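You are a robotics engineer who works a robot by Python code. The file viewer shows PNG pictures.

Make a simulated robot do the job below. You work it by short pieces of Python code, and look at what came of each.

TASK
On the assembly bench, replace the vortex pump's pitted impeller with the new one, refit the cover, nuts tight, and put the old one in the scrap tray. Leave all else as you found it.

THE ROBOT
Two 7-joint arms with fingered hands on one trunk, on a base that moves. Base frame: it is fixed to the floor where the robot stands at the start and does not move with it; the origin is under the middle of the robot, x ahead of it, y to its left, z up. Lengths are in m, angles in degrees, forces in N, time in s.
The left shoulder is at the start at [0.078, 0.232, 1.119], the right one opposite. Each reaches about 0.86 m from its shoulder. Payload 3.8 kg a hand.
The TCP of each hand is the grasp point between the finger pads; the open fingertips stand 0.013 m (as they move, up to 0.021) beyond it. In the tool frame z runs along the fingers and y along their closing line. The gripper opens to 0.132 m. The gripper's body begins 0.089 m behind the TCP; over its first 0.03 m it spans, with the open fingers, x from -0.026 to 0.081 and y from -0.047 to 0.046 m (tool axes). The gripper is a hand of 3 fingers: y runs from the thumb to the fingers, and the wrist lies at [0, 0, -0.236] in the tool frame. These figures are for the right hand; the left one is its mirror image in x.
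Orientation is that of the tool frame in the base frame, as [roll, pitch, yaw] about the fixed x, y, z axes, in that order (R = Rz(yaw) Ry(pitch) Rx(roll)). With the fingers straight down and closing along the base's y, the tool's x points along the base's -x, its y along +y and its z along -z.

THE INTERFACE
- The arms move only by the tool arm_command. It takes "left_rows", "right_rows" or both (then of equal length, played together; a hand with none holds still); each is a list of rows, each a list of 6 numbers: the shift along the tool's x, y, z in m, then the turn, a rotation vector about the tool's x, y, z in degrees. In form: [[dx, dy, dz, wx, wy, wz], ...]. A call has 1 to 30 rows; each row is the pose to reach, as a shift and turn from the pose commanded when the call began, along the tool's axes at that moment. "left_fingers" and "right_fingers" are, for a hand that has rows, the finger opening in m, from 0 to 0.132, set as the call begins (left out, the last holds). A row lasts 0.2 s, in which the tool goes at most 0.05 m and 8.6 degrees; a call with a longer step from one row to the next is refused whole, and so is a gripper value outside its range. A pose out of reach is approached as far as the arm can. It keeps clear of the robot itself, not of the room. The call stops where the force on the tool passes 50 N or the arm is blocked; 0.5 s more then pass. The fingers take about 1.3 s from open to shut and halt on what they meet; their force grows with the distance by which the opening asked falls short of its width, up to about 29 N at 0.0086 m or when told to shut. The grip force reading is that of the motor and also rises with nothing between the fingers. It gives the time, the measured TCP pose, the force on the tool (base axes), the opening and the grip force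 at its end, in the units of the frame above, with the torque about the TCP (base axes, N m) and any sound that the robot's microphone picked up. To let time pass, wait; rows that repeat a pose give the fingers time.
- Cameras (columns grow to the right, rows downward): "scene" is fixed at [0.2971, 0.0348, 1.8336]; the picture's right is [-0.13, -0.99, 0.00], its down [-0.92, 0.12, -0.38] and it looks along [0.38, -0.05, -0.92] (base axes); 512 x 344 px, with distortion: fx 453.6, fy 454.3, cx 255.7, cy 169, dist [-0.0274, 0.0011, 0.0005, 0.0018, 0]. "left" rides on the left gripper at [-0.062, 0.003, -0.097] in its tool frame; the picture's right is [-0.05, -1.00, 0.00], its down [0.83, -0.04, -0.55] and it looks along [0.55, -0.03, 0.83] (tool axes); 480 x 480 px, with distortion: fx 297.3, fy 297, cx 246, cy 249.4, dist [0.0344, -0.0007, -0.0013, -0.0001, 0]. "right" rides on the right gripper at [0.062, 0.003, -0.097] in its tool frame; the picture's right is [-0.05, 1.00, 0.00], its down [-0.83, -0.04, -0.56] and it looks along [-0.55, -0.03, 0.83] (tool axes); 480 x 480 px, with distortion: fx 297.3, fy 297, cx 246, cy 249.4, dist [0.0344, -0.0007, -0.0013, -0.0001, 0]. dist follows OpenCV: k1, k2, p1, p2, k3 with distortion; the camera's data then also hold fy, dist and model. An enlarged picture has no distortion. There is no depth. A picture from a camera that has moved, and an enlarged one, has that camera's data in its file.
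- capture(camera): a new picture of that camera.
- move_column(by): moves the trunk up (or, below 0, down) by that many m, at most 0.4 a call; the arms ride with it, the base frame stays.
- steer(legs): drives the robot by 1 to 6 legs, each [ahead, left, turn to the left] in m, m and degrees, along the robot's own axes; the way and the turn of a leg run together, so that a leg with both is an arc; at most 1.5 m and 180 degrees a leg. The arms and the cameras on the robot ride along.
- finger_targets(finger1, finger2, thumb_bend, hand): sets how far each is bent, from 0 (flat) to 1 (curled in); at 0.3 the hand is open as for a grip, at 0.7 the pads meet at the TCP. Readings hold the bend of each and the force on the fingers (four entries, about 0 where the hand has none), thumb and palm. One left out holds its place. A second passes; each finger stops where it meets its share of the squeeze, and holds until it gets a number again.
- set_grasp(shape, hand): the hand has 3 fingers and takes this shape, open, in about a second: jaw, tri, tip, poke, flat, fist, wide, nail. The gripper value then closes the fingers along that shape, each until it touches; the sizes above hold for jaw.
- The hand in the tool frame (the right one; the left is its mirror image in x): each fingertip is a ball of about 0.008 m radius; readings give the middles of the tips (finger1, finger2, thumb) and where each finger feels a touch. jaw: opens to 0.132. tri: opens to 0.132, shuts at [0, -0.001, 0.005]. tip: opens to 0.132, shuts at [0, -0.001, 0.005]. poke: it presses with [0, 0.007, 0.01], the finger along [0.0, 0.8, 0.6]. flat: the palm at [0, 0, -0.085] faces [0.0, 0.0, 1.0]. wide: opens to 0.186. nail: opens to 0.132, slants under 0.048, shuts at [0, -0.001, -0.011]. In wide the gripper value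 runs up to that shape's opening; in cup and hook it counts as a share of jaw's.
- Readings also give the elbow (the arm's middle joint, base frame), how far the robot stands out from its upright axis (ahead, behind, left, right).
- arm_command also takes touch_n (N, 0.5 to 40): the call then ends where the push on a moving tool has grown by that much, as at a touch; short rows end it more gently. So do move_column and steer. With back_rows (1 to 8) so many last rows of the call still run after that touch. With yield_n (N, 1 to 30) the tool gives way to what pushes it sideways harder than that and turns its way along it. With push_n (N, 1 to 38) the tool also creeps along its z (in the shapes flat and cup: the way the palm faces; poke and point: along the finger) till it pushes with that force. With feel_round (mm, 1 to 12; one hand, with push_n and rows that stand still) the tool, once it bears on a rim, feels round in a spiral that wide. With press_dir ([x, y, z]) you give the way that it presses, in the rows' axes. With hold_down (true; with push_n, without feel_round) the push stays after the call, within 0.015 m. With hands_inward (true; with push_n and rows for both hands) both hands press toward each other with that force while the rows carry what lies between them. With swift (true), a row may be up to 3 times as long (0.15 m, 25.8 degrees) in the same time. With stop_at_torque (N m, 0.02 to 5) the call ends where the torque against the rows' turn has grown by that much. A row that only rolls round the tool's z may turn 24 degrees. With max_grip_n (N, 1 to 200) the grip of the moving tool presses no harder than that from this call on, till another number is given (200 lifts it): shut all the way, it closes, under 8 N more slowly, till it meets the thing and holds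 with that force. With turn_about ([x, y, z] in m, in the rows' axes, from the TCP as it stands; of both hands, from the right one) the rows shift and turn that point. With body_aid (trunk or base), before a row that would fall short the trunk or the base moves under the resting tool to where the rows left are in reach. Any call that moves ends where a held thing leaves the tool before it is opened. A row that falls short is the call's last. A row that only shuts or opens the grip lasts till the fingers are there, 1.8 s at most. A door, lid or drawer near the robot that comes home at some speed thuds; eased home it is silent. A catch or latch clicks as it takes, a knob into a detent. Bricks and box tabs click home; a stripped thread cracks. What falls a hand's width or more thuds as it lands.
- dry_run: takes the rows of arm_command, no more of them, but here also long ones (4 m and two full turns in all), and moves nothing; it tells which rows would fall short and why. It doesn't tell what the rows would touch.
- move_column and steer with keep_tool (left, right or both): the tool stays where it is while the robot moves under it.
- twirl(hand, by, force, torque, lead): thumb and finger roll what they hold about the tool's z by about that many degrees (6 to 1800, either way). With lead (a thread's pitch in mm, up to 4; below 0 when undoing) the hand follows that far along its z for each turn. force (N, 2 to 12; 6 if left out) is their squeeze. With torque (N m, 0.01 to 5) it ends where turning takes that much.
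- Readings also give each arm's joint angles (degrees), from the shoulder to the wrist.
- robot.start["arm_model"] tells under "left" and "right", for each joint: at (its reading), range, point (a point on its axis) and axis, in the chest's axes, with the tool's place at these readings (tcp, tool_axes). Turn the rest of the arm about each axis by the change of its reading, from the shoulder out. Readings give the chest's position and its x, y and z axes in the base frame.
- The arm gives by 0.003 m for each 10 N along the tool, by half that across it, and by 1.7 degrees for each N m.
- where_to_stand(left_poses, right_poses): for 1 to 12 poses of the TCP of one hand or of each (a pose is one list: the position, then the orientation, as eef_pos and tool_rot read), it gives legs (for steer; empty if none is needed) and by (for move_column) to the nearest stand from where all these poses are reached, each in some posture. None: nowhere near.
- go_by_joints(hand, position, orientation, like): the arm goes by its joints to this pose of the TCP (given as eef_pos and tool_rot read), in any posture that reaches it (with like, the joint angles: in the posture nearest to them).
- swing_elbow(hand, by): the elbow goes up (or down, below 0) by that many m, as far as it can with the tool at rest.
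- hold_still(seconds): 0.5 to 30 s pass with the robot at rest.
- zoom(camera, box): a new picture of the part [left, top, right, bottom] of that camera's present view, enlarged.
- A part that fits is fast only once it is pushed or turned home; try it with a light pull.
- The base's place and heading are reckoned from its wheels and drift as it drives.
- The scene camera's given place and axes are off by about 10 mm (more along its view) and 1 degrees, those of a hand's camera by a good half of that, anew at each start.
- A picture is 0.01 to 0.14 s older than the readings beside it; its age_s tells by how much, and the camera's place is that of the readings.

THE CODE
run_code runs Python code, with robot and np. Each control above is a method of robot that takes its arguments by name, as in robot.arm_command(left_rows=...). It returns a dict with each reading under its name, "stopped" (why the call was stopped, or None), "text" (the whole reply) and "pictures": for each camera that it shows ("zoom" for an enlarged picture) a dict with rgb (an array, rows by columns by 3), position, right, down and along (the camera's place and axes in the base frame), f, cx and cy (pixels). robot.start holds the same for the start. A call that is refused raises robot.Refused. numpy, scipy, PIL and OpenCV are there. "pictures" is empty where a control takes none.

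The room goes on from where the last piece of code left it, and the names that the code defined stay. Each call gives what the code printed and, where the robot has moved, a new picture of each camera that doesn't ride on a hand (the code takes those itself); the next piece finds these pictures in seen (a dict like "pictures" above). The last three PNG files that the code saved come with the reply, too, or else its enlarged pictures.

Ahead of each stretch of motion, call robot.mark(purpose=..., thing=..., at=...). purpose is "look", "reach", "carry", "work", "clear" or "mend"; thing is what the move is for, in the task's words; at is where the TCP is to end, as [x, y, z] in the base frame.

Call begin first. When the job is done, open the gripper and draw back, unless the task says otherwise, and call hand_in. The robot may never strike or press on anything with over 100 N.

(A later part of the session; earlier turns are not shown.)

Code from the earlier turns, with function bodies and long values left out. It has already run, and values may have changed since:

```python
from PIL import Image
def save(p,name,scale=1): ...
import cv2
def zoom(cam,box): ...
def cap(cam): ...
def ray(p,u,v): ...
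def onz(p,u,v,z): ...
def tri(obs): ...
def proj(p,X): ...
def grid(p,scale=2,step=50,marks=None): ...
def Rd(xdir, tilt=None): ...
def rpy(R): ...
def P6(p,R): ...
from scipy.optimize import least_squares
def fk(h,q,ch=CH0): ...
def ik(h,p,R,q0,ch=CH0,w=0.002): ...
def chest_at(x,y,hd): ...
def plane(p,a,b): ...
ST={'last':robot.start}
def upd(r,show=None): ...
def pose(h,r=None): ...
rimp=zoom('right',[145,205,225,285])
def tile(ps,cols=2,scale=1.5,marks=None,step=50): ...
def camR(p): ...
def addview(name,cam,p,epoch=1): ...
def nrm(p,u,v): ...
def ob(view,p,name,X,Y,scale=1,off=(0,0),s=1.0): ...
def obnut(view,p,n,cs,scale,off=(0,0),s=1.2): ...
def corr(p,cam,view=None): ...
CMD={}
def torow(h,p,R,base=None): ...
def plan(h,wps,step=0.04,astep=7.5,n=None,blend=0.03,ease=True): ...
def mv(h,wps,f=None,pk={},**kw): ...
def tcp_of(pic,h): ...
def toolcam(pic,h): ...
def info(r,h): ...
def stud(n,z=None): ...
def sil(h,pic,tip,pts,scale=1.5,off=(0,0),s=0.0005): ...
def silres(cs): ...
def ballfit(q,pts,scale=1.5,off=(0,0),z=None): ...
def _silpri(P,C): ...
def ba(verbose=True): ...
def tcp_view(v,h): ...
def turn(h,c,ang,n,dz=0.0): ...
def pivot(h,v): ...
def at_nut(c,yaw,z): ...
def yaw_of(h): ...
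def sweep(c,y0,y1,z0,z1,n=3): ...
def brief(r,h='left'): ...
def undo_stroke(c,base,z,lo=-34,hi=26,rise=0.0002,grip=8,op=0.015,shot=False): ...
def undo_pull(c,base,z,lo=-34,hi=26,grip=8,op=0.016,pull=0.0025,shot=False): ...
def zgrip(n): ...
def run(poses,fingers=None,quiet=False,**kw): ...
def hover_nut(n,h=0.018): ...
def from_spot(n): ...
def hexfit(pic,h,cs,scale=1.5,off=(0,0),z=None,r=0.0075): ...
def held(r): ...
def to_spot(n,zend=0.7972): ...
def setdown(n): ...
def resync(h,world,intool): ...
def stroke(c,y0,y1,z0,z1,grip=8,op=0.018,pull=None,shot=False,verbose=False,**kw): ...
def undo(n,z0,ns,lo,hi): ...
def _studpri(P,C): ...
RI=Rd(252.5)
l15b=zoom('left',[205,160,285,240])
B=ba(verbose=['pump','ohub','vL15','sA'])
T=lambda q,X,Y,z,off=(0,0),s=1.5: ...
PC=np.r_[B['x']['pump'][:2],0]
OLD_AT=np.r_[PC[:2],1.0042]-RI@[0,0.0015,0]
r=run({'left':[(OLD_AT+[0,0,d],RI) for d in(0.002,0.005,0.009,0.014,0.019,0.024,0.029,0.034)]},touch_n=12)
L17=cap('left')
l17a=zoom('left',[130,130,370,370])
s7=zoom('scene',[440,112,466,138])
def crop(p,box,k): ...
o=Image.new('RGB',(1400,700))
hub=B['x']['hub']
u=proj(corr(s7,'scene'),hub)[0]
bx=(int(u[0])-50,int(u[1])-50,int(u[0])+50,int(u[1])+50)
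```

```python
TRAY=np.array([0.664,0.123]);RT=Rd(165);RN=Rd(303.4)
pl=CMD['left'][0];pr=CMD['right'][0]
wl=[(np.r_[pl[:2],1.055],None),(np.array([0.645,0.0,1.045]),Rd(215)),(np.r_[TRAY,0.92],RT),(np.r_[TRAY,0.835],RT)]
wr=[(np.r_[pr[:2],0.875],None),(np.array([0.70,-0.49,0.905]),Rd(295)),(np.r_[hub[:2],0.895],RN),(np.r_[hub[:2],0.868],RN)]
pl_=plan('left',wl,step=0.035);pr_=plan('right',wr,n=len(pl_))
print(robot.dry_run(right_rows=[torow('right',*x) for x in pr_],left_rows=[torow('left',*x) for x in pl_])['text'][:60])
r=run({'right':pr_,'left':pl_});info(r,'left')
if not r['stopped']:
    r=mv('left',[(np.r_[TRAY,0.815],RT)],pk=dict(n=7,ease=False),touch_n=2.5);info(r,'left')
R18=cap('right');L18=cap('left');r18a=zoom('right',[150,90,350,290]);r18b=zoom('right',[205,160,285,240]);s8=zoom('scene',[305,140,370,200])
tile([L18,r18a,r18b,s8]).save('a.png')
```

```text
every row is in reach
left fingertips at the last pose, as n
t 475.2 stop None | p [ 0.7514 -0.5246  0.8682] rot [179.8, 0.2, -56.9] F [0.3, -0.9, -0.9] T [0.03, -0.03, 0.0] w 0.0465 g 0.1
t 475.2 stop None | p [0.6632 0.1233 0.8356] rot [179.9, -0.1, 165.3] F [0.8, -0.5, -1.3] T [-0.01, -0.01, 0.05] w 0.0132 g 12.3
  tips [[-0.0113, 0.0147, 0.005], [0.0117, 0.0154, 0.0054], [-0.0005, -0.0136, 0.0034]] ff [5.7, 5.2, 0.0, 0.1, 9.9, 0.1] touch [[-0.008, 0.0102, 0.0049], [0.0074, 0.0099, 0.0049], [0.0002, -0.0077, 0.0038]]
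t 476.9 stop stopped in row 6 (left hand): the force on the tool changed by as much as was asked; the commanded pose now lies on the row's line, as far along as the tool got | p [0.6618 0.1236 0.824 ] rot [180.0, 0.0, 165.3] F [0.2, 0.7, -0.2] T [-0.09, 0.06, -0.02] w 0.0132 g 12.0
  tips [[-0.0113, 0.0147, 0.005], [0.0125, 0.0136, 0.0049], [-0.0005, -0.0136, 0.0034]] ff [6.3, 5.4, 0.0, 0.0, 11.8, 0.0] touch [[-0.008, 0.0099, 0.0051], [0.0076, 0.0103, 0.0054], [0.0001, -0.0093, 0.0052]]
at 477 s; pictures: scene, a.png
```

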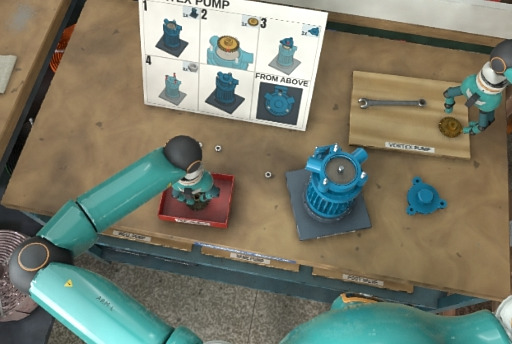

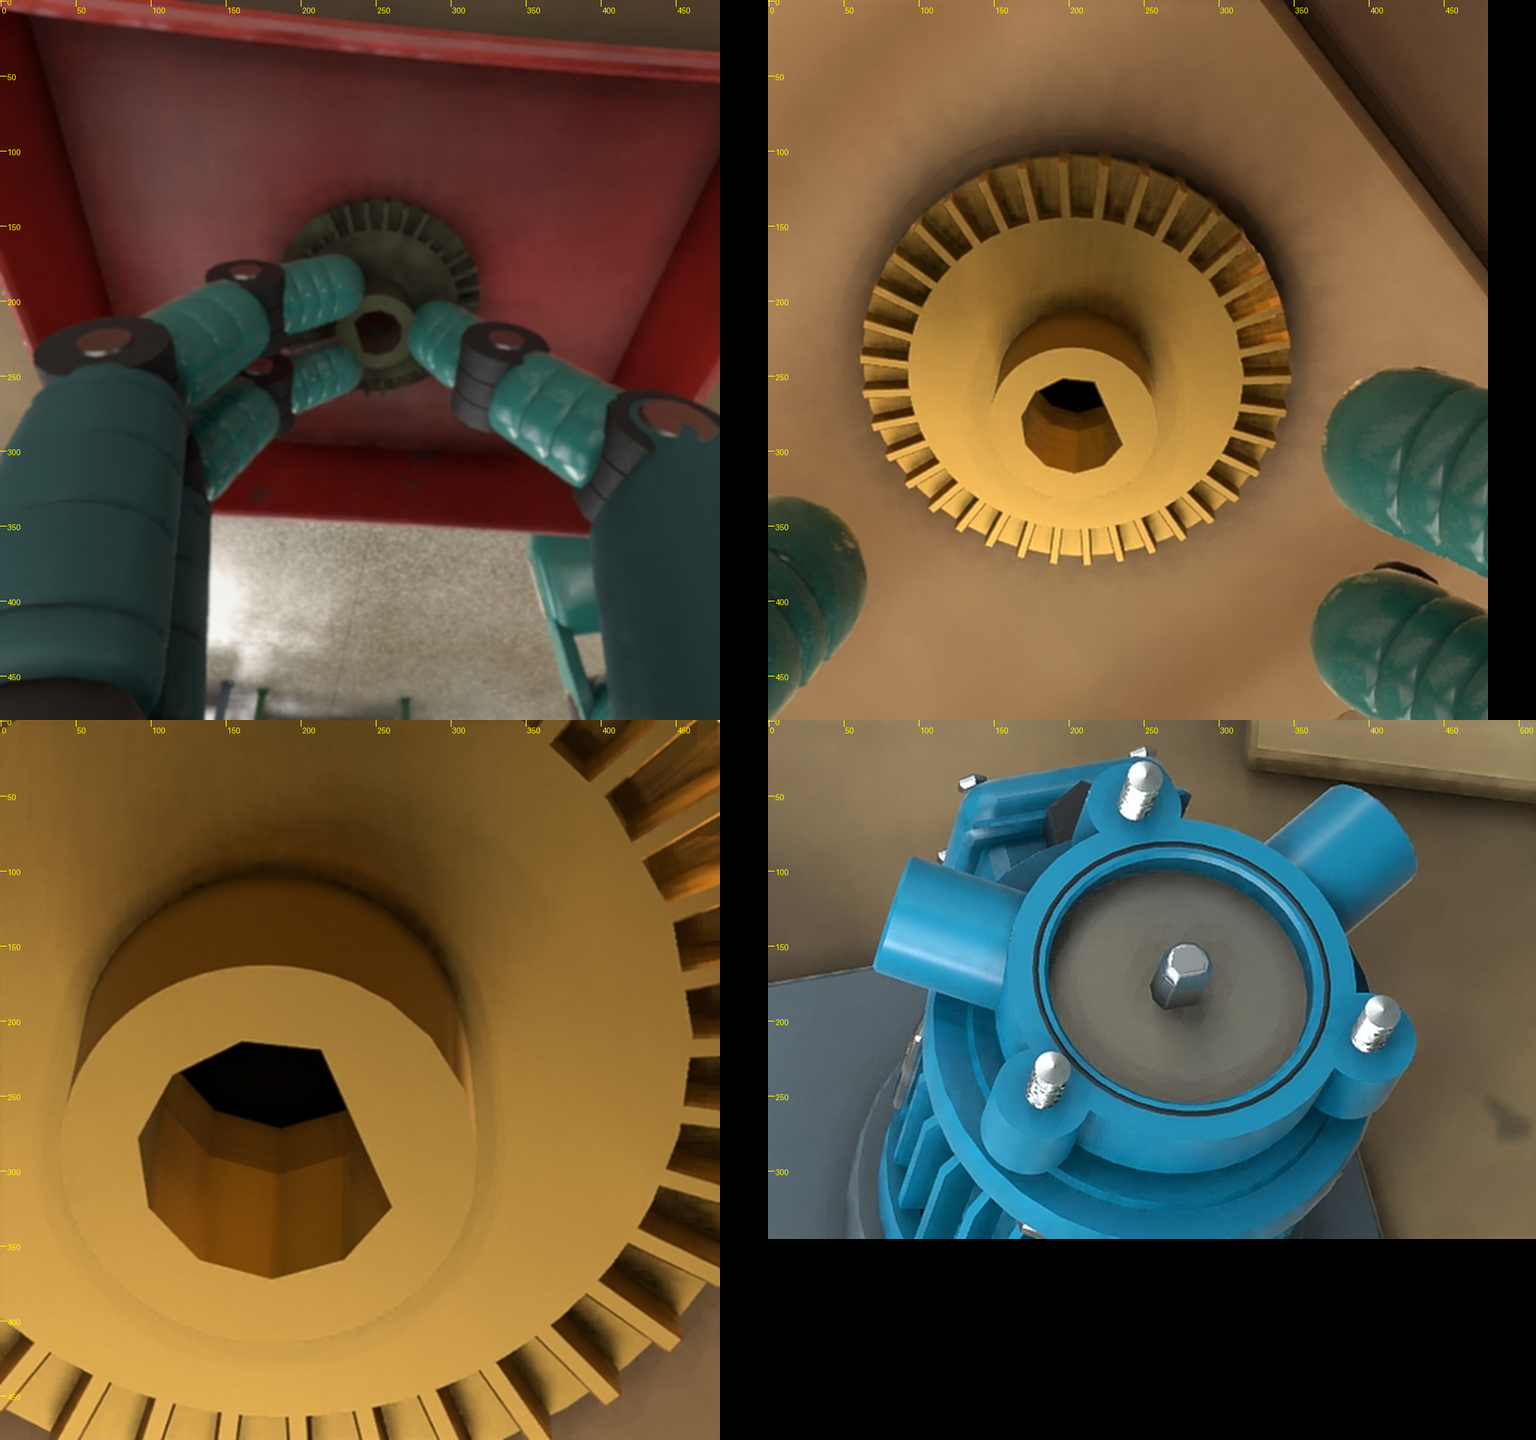

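```python
BORE_A=np.radians([44,78,112,146,180,214,248,282,316])
def borefit(pic,h,cs,scale=1.5,off=(0,0),z=None,r=0.00665,idx=None,tilt=False):
    """cs: bore corners in order, from one end of the flat to the other. gives centre (tool), flat normal angle (tool x->y), error"""
    q=toolcam(pic,h);uv=np.array([((X-off[0])/scale-.5,(Y-off[1])/scale-.5) for X,Y in cs]);A=BORE_A if idx is None else BORE_A[idx]
    P0=np.array([onz(q,*x,0.01 if z is None else z) for x in uv]);c0=P0.mean(0)
    sg=np.sign(np.cross(P0[0]-c0,P0[1]-c0)[2]);a0=np.arctan2(*(P0[0]-c0)[1::-1])-sg*A[0]
    def f(x):
        a=x[3]+sg*A;zz=x[2] if z is None else z;rr=r if z is None else x[2]
        return (proj(q,np.c_[x[0]+rr*np.cos(a),x[1]+rr*np.sin(a),np.full(len(a),zz)])-uv).ravel()
    s=least_squares(f,np.r_[c0[:2],c0[2] if z is None else r,a0],x_scale=1e-3)
    return s.x[:3],np.degrees(s.x[3]),np.abs(s.fun).max()
cs=[(321,1050),(243,1042),(173,1075),(138,1138),(149,1207),(200,1260),(272,1278),(345,1260),(391,1206)]
print(borefit(r18b,'right',cs,off=(0,720)))
co=[(1076,878),(1126,830),(1198,817),(1268,842),(1302,903),(1297,972),(1257,1027),(1190,1048),(1121,1032)]
print('old',borefit(l15b,'left',co,off=(720,720)),borefit(l15b,'left',co,off=(720,720),z=1.0453-1.0036))
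addview('R18','right',R18);ob('R18',r18b,'hub',268,1155,1.5,(0,720),s=2)
B=ba(verbose=['hub','vR18']);pt,Rt=tcp_view('R18','right');print(pt,rpy(Rt),Rt.T@(B['x']['hub']-pt))
s9=zoom('scene',[330,160,352,182]);save(s9,'a.png',3)
```

```text
(array([ 0.0006, -0.003 ,  0.035 ]), np.float64(70.58596246917078), np.float64(0.6045483920918002))
old (array([-0.0007, -0.0011,  0.0404]), np.float64(71.22471034237735), np.float64(1.3460965007346317)) (array([-0.0002, -0.0012,  0.0067]), np.float64(71.22471034841493), np.float64(1.346096485644125))
rms 0.7149376400155839 sil 0.6426593597144921
vR18 [-0.0008 -0.001  -0.0002 -0.0003  0.0002  0.0002] +- [0.0011 0.0011 0.001  0.0018 0.0018 0.0018]
hub [ 0.7532 -0.525   0.8297] +- [0.0009 0.0008 0.0013]
[ 0.7507 -0.5265  0.8664] [179.8204   0.1137 -56.8883] [ 0.0002 -0.0031  0.0367]
at 477 s; pictures: a.png
```

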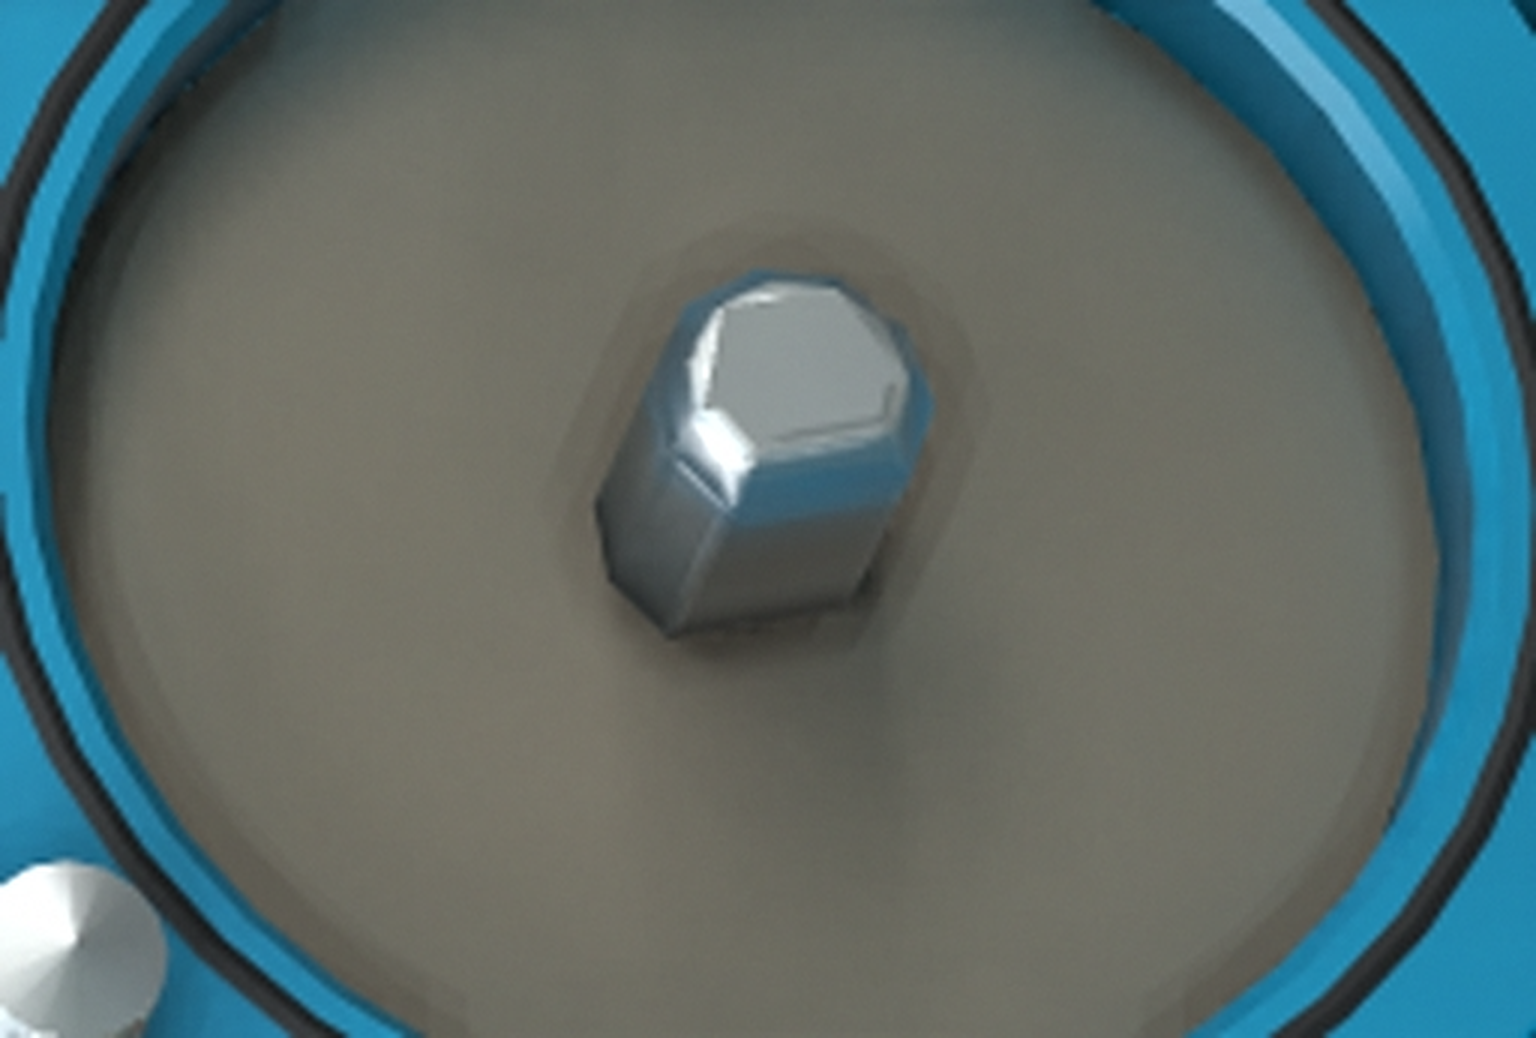

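```python
robot.mark(purpose='reach',thing='new impeller',at=[0.7532,-0.525,0.8335])
NEW_AT=CMD['right'][0]+RN@[0.0004,-0.0045,0.0343]
pl=CMD['left'][0]
r=run({'right':plan('right',[(NEW_AT,RN)],n=5),'left':[(pl-[0,0,0.0005],RT)]*5},{'right':0.031,'left':0.034});info(r,'right');info(r,'left')
r19o=zoom('right',[130,130,370,370])
if not r['stopped'] and abs(r['right_wrist_force'][2])<4:
    r=run({'right':[CMD['right']]*6},{'right':0.0},max_grip_n=12);info(r,'right')
r19a=zoom('right',[130,130,370,370]);L19=cap('left')
tile([r19o,r19a,L19]).save('a.png')
```

```text
t 478.3 stop None | p [ 0.755  -0.5227  0.8333] rot [179.8, 0.1, -57.0] F [0.3, 0.2, 2.3] T [0.0, 0.04, 0.0] w 0.0306 g 0.0
t 478.3 stop None | p [0.6645 0.1227 0.8232] rot [179.9, 0.0, 165.3] F [-0.4, -0.5, 2.7] T [0.07, -0.02, -0.03] w 0.0343 g 0.1
  tips [[0.0125, 0.0224, 0.005], [-0.0122, 0.0233, 0.0053], [0.0, -0.0236, 0.0043]] ff [1.4, 0.6, 0.1, 0.0, 0.1, 0.1] touch [[0.012, 0.0225, 0.0136], [-0.0096, 0.022, 0.0137], None]
  tips [[-0.0124, 0.025, 0.0051], [0.0121, 0.0244, 0.0046], [-0.0005, -0.027, 0.0052]] ff [1.2, 1.3, 0.0, 0.1, 0.1, 0.0] touch [[-0.011, 0.0238, 0.0135], [0.0108, 0.0232, 0.0134], None]
t 480.0 stop None | p [ 0.755  -0.5224  0.8336] rot [179.8, 0.2, -57.0] F [-1.0, 0.9, 0.4] T [-0.02, 0.02, 0.04] w 0.0176 g 11.9
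  tips [[0.0119, 0.0103, 0.0041], [-0.0108, 0.011, 0.0041], [-0.0009, -0.0168, 0.0029]] ff [3.9, 4.1, 0.0, 0.0, 7.1, 0.0] touch [[0.0069, 0.0073, 0.0039], [-0.0071, 0.0073, 0.0035], [-0.0001, -0.0105, 0.0031]]
at 480 s; pictures: scene, a.png
```

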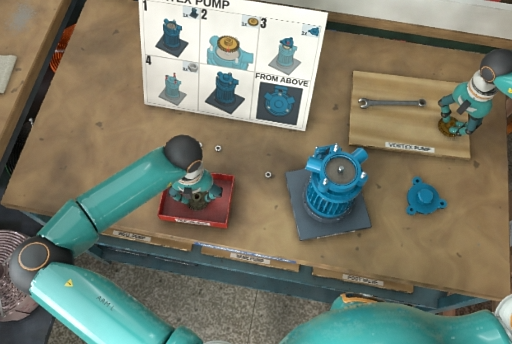

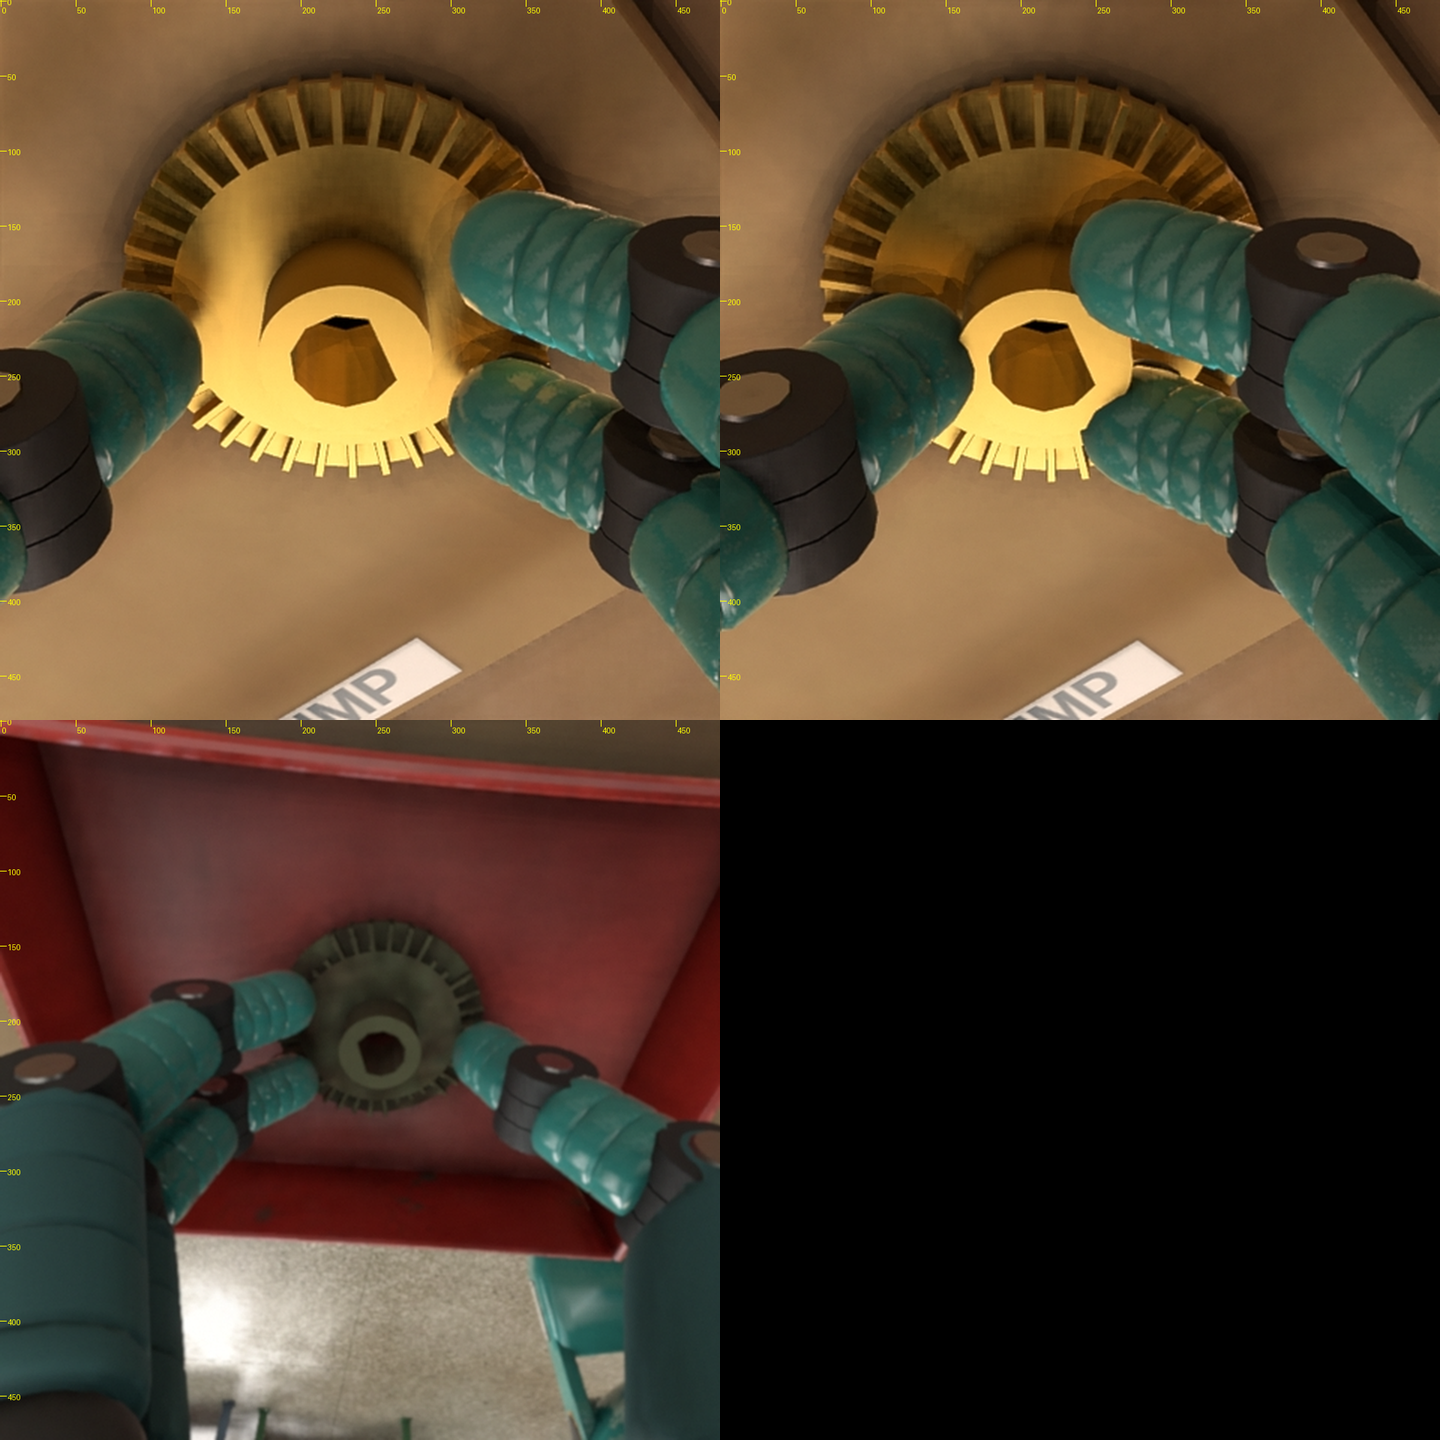

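```python
RP=Rd(252.3)
robot.mark(purpose='carry',thing='new impeller',at=[PC[0],PC[1],1.004])
pl=CMD['left'][0];pr=CMD['right'][0]
tgt=np.r_[PC[:2],1.034]-RP@[0,-0.0005,0]
wr=[(np.r_[pr[:2],0.87],None),(np.array([0.68,-0.34,1.05]),Rd(272)),(np.r_[tgt[:2],1.062],RP),(tgt,RP)]
wl=[(np.r_[pl[:2],0.89],None),(np.array([0.645,0.0,1.02]),Rd(262))]
pr_=plan('right',wr,step=0.035);pl_=plan('left',wl,n=max(len(pr_),15))
print(robot.dry_run(right_rows=[torow('right',*x) for x in (pr_+[pr_[-1]]*len(pl_))[:len(pl_)]],left_rows=[torow('left',*x) for x in pl_])['text'][:60])
r=run({'right':pr_,'left':pl_});info(r,'right')
R20=cap('right');L20=cap('left');r20a=zoom('right',[190,175,290,275]);l20b=zoom('left',[170,350,300,480])
tile([R20,r20a,l20b,L20]).save('a.png')
```

```text
every row is in reach
left fingertips at the last pose, as n
t 483.7 stop None | p [ 0.6159 -0.177   1.0358] rot [180.0, 0.0, -107.7] F [-0.1, 0.2, -1.4] T [-0.03, 0.0, 0.01] w 0.0149 g 12.0
t 483.7 stop None | p [0.6448 0.0006 1.019 ] rot [180.0, 0.1, -97.6] F [-0.3, 0.6, -0.6] T [0.02, -0.02, 0.01] w 0.0335 g 0.1
  tips [[0.0119, 0.0103, 0.0041], [-0.0115, 0.0109, 0.0054], [-0.0009, -0.0168, 0.0029]] ff [4.6, 4.9, 0.0, 0.0, 8.3, 0.0] touch [[0.0068, 0.0069, 0.0039], [-0.0082, 0.0074, 0.004], [-0.0002, -0.0111, 0.0033]]
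at 484 s; pictures: scene, a.png
```

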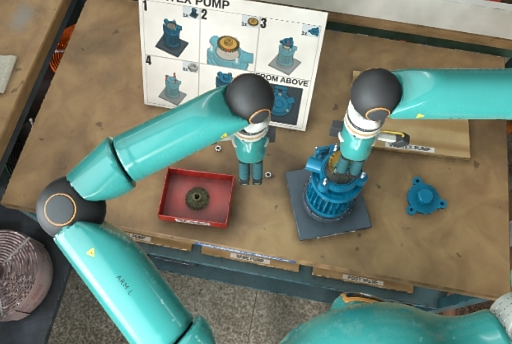

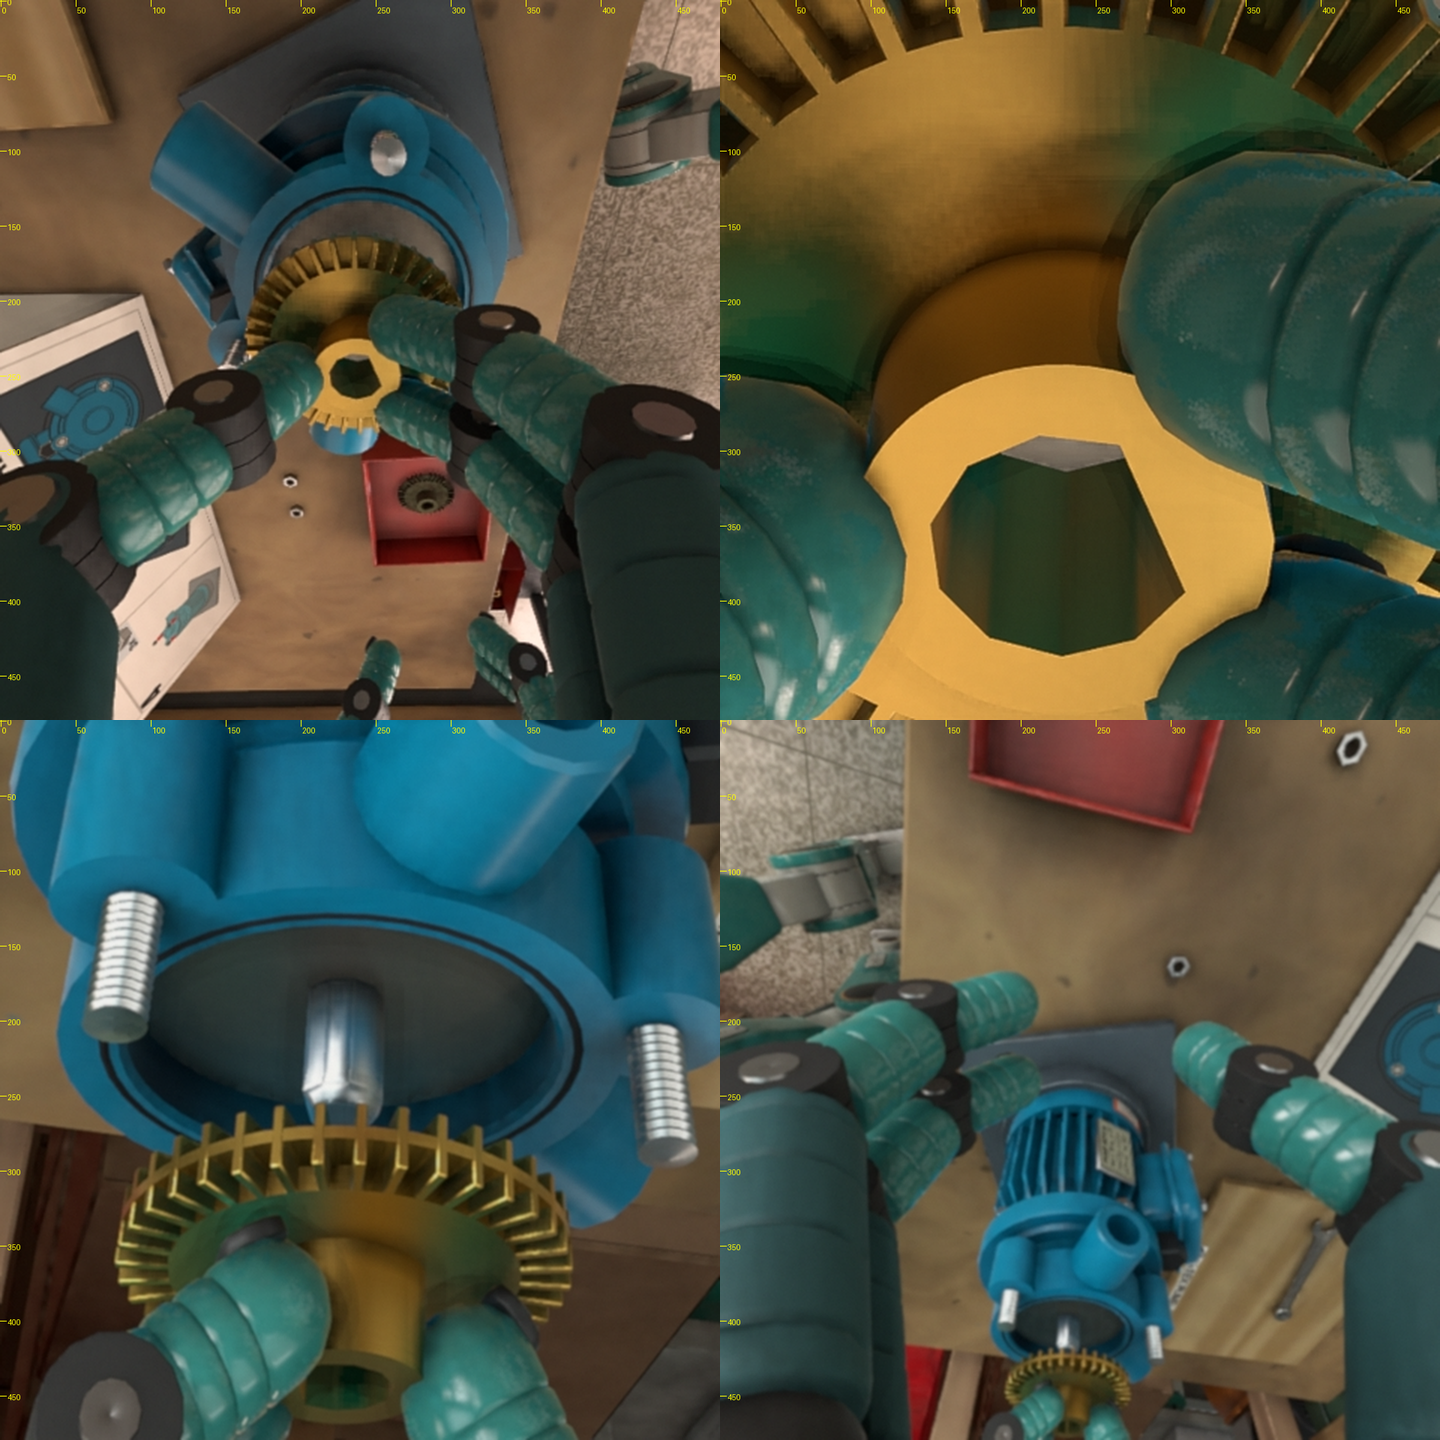

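```python
r20B=zoom('right',[219,65,299,145]);r20o=zoom('right',[140,90,340,290]);r20p=zoom('right',[100,0,360,190])
tile([r20B,r20o,r20p,zoom('scene',[310,145,375,200])]).save('a.png')
cs=[(1120,445),(1040,436),(967,467),(931,525),(939,588),(990,637),(1062,656),(1136,638),(1185,592)]
print(borefit(r20a,'right',cs,off=(720,0),r=0.0067))
```

```text
(array([ 0.0001, -0.0009,  0.0017]), np.float64(71.79525000028045), np.float64(0.8833740973536237))
at 484 s; pictures: a.png
```

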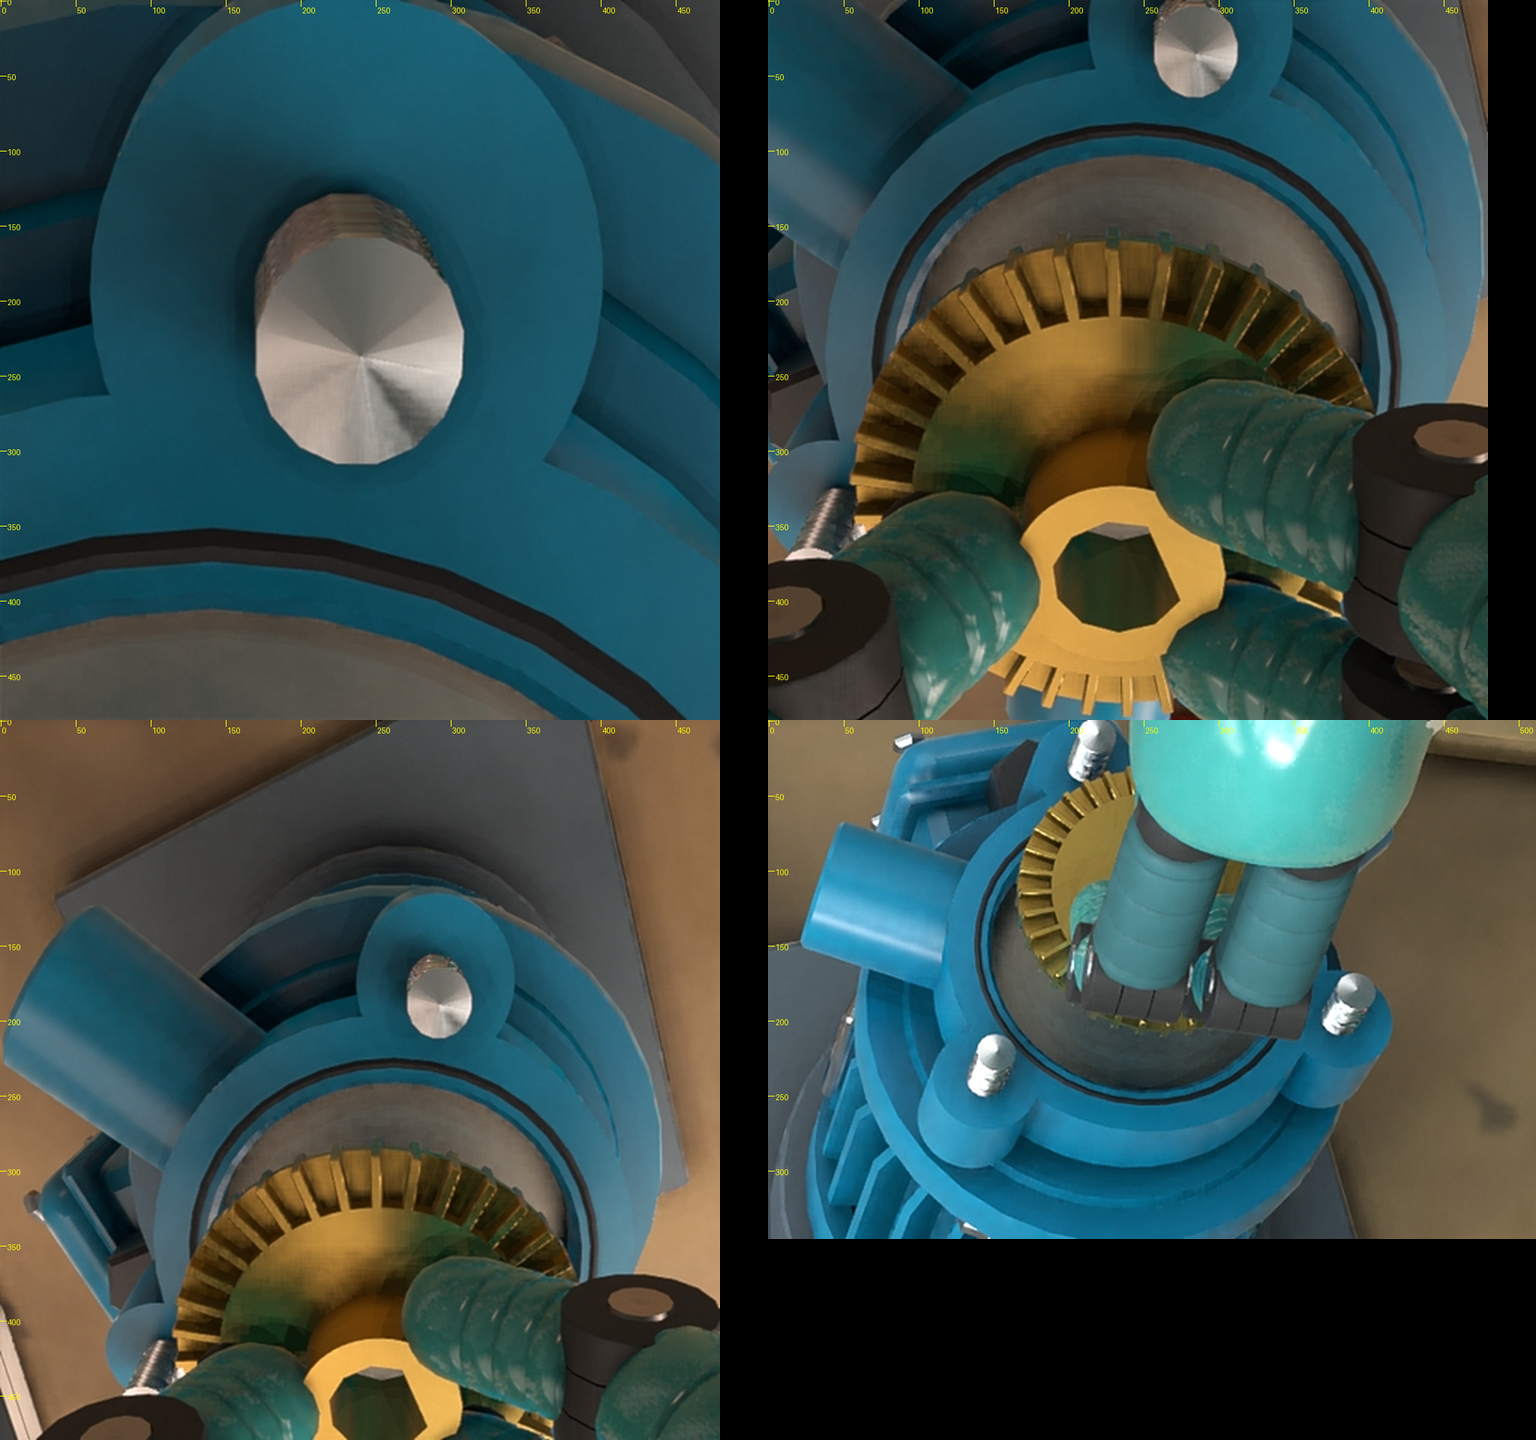

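```python
def seen_tool(pic,h,X,Y,z,off=(0,0),s=1.5): return onz(toolcam(pic,h),(X-off[0])/s-.5,(Y-off[1])/s-.5,z)
pm,Rm=pose('right');pp,Rp=tcp_of(R20,'right');print(pm,pp,rpy(Rp))
zt=(pm[2]+pp[2]+1.034)/3
sB=seen_tool(r20B,'right',362,357,zt-1.0087);ctr=sB+Rp.T@(np.r_[PC[:2],1.0087]-np.r_[stud('B')[:2],1.0087]);print('stud',sB,'pump axis in tool',ctr)
def circfit(pic,h,pts,z,off=(0,0),s=1.5):
    P=np.array([seen_tool(pic,h,X,Y,z,off,s)[:2] for X,Y in pts]);A=np.c_[2*P,np.ones(len(P))];x=np.linalg.lstsq(A,(P**2).sum(1),rcond=None)[0]
    r=np.sqrt(x[2]+x[:2]@x[:2]);return x[:2],r,np.abs(np.linalg.norm(P-x[:2],axis=1)-r).max()
print('oring',circfit(r20o,'right',[(1137,130),(1040,146),(950,205),(895,290),(878,370),(1250,153),(1330,215),(1380,300),(1395,385)],zt-0.9907,(768,0)))
r20c=zoom('right',[130,130,370,370])
def feat_shift(a,b,box):
    A=cv2.cvtColor(a['rgb'],cv2.COLOR_RGB2GRAY).astype(np.float32);Bb=cv2.cvtColor(b['rgb'],cv2.COLOR_RGB2GRAY).astype(np.float32)
    g=lambda I:np.hypot(cv2.Sobel(cv2.GaussianBlur(I,(0,0),0.8),cv2.CV_32F,1,0),cv2.Sobel(cv2.GaussianBlur(I,(0,0),0.8),cv2.CV_32F,0,1))
    A=g(A);Bb=g(Bb);x0,y0,x1,y1=box;m=10
    R_=cv2.matchTemplate(Bb[y0-m:y1+m,x0-m:x1+m],A[y0:y1,x0:x1],cv2.TM_CCOEFF_NORMED);R2=cv2.resize(R_,None,fx=10,fy=10,interpolation=cv2.INTER_CUBIC);_,mx,_,l=cv2.minMaxLoc(R2)
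    return np.round([(l[0]+.5)/10-.5-m,(l[1]+.5)/10-.5-m,mx],2)
for nm,bx_ in [('bore',(175,205,255,280)),('near vanes',(160,55,270,105)),('left vanes',(75,110,130,190)),('far vanes',(160,290,245,325))]: print(nm,feat_shift(r19a,r20c,bx_))
print(r20c['f'])
Image.fromarray(((r19a['rgb'].astype(int)+r20c['rgb'])//2).astype(np.uint8)).resize((960,960),Image.LANCZOS).save('a.png')
```

```text
[ 0.6159 -0.177   1.0358] [ 0.6145 -0.1774  1.0352] [ 179.9592   -0.0686 -107.7009]
stud [0.0438 0.0088 0.0263] pump axis in tool [0.0005 0.0005 0.0263]
oring (array([-0.0003,  0.0003]), np.float64(0.03387979709950618), np.float64(0.00027757883336525235))
bore [-0.85 -2.35  0.87]
near vanes [-0.35 -1.45  0.79]
left vanes [-0.45 -1.65  0.81]
far vanes [-1.15 -1.95  0.79]
597.4
at 484 s; pictures: a.png
```

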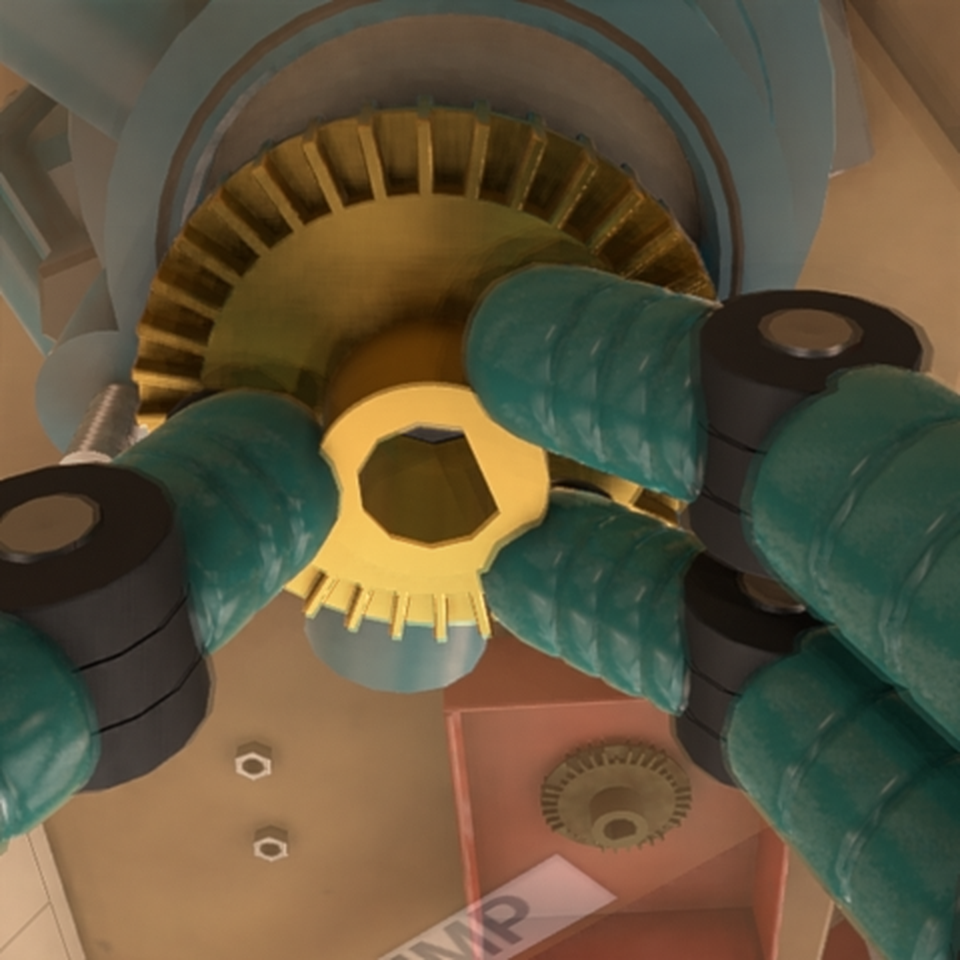

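```python
RP2=Rd(253.0)
p0=CMD['right'][0]+RP@[0.0002,0.0012,0]
robot.mark(purpose='work',thing='new impeller',at=[p0[0],p0[1],1.005])
zs=[1.030,1.026,1.023,1.020,1.016,1.012,1.008,1.005,1.003,1.001]
r=run({'right':[(np.r_[p0[:2],z],RP2) for z in zs]},touch_n=3);info(r,'right')
l21b=zoom('left',[170,350,300,480]);r21c=zoom('right',[130,130,370,370])
tile([r21c,l21b]).save('a.png')
```

```text
t 486.3 stop stopped in row 10 (right hand): the force on the tool changed by as much as was asked; the commanded pose now lies on the row's line, as far along as the tool got | p [ 0.6148 -0.1761  1.006 ] rot [179.9, 0.1, -107.2] F [0.7, -1.0, 0.8] T [0.0, 0.02, 0.04] w 0.015 g 12.2
  tips [[0.0121, 0.0099, 0.0045], [-0.0126, 0.0111, 0.0038], [-0.0009, -0.0168, 0.0029]] ff [5.0, 5.3, 0.0, 0.0, 9.2, 0.1] touch [[0.0066, 0.007, 0.004], [-0.0086, 0.0071, 0.0033], [0.0004, -0.0106, 0.0027]]
at 486 s; pictures: scene, a.png
```

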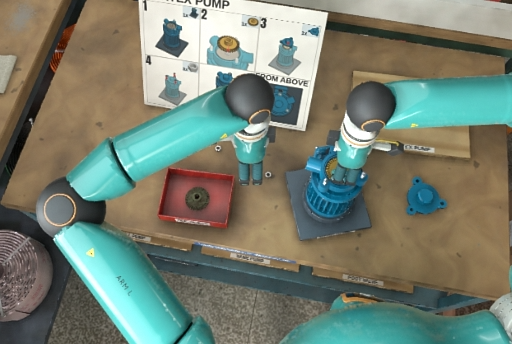

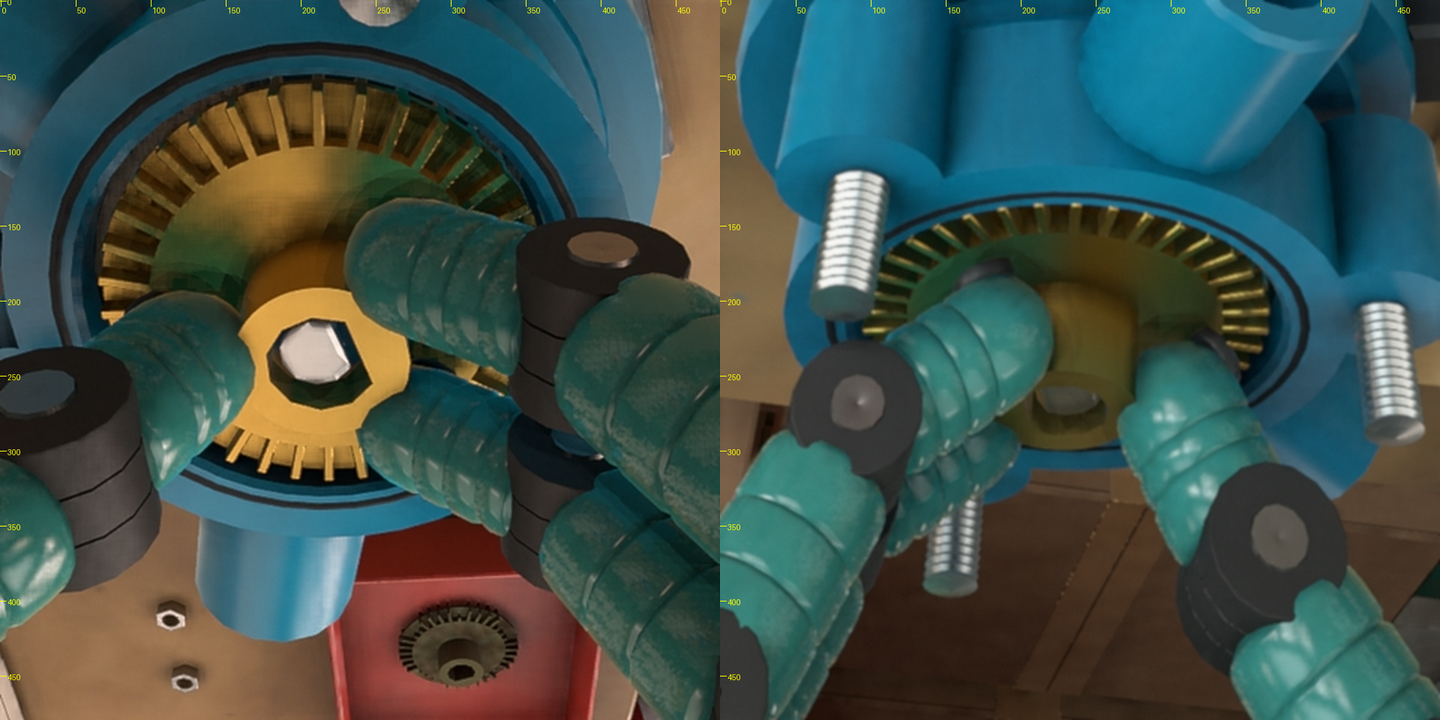

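```python
r=run({'right':[CMD['right']]*4},push_n=6);info(r,'right')
l22b=zoom('left',[190,385,280,475]);r22a=zoom('right',[190,175,290,275])
tile([r22a,l22b]).save('a.png')
```

```text
t 487.2 stop None | p [ 0.6148 -0.1761  1.0058] rot [180.0, 0.2, -107.2] F [0.2, -0.6, 5.2] T [0.0, -0.03, -0.02] w 0.0149 g 12.2
  tips [[0.0121, 0.0099, 0.0045], [-0.0126, 0.0111, 0.0038], [-0.0009, -0.0168, 0.0029]] ff [5.4, 5.4, 0.1, 0.0, 12.0, 0.1] touch [[0.0064, 0.0072, 0.0041], [-0.0081, 0.0072, 0.0047], [0.0002, -0.0131, 0.0048]]
at 487 s; pictures: scene, a.png
```

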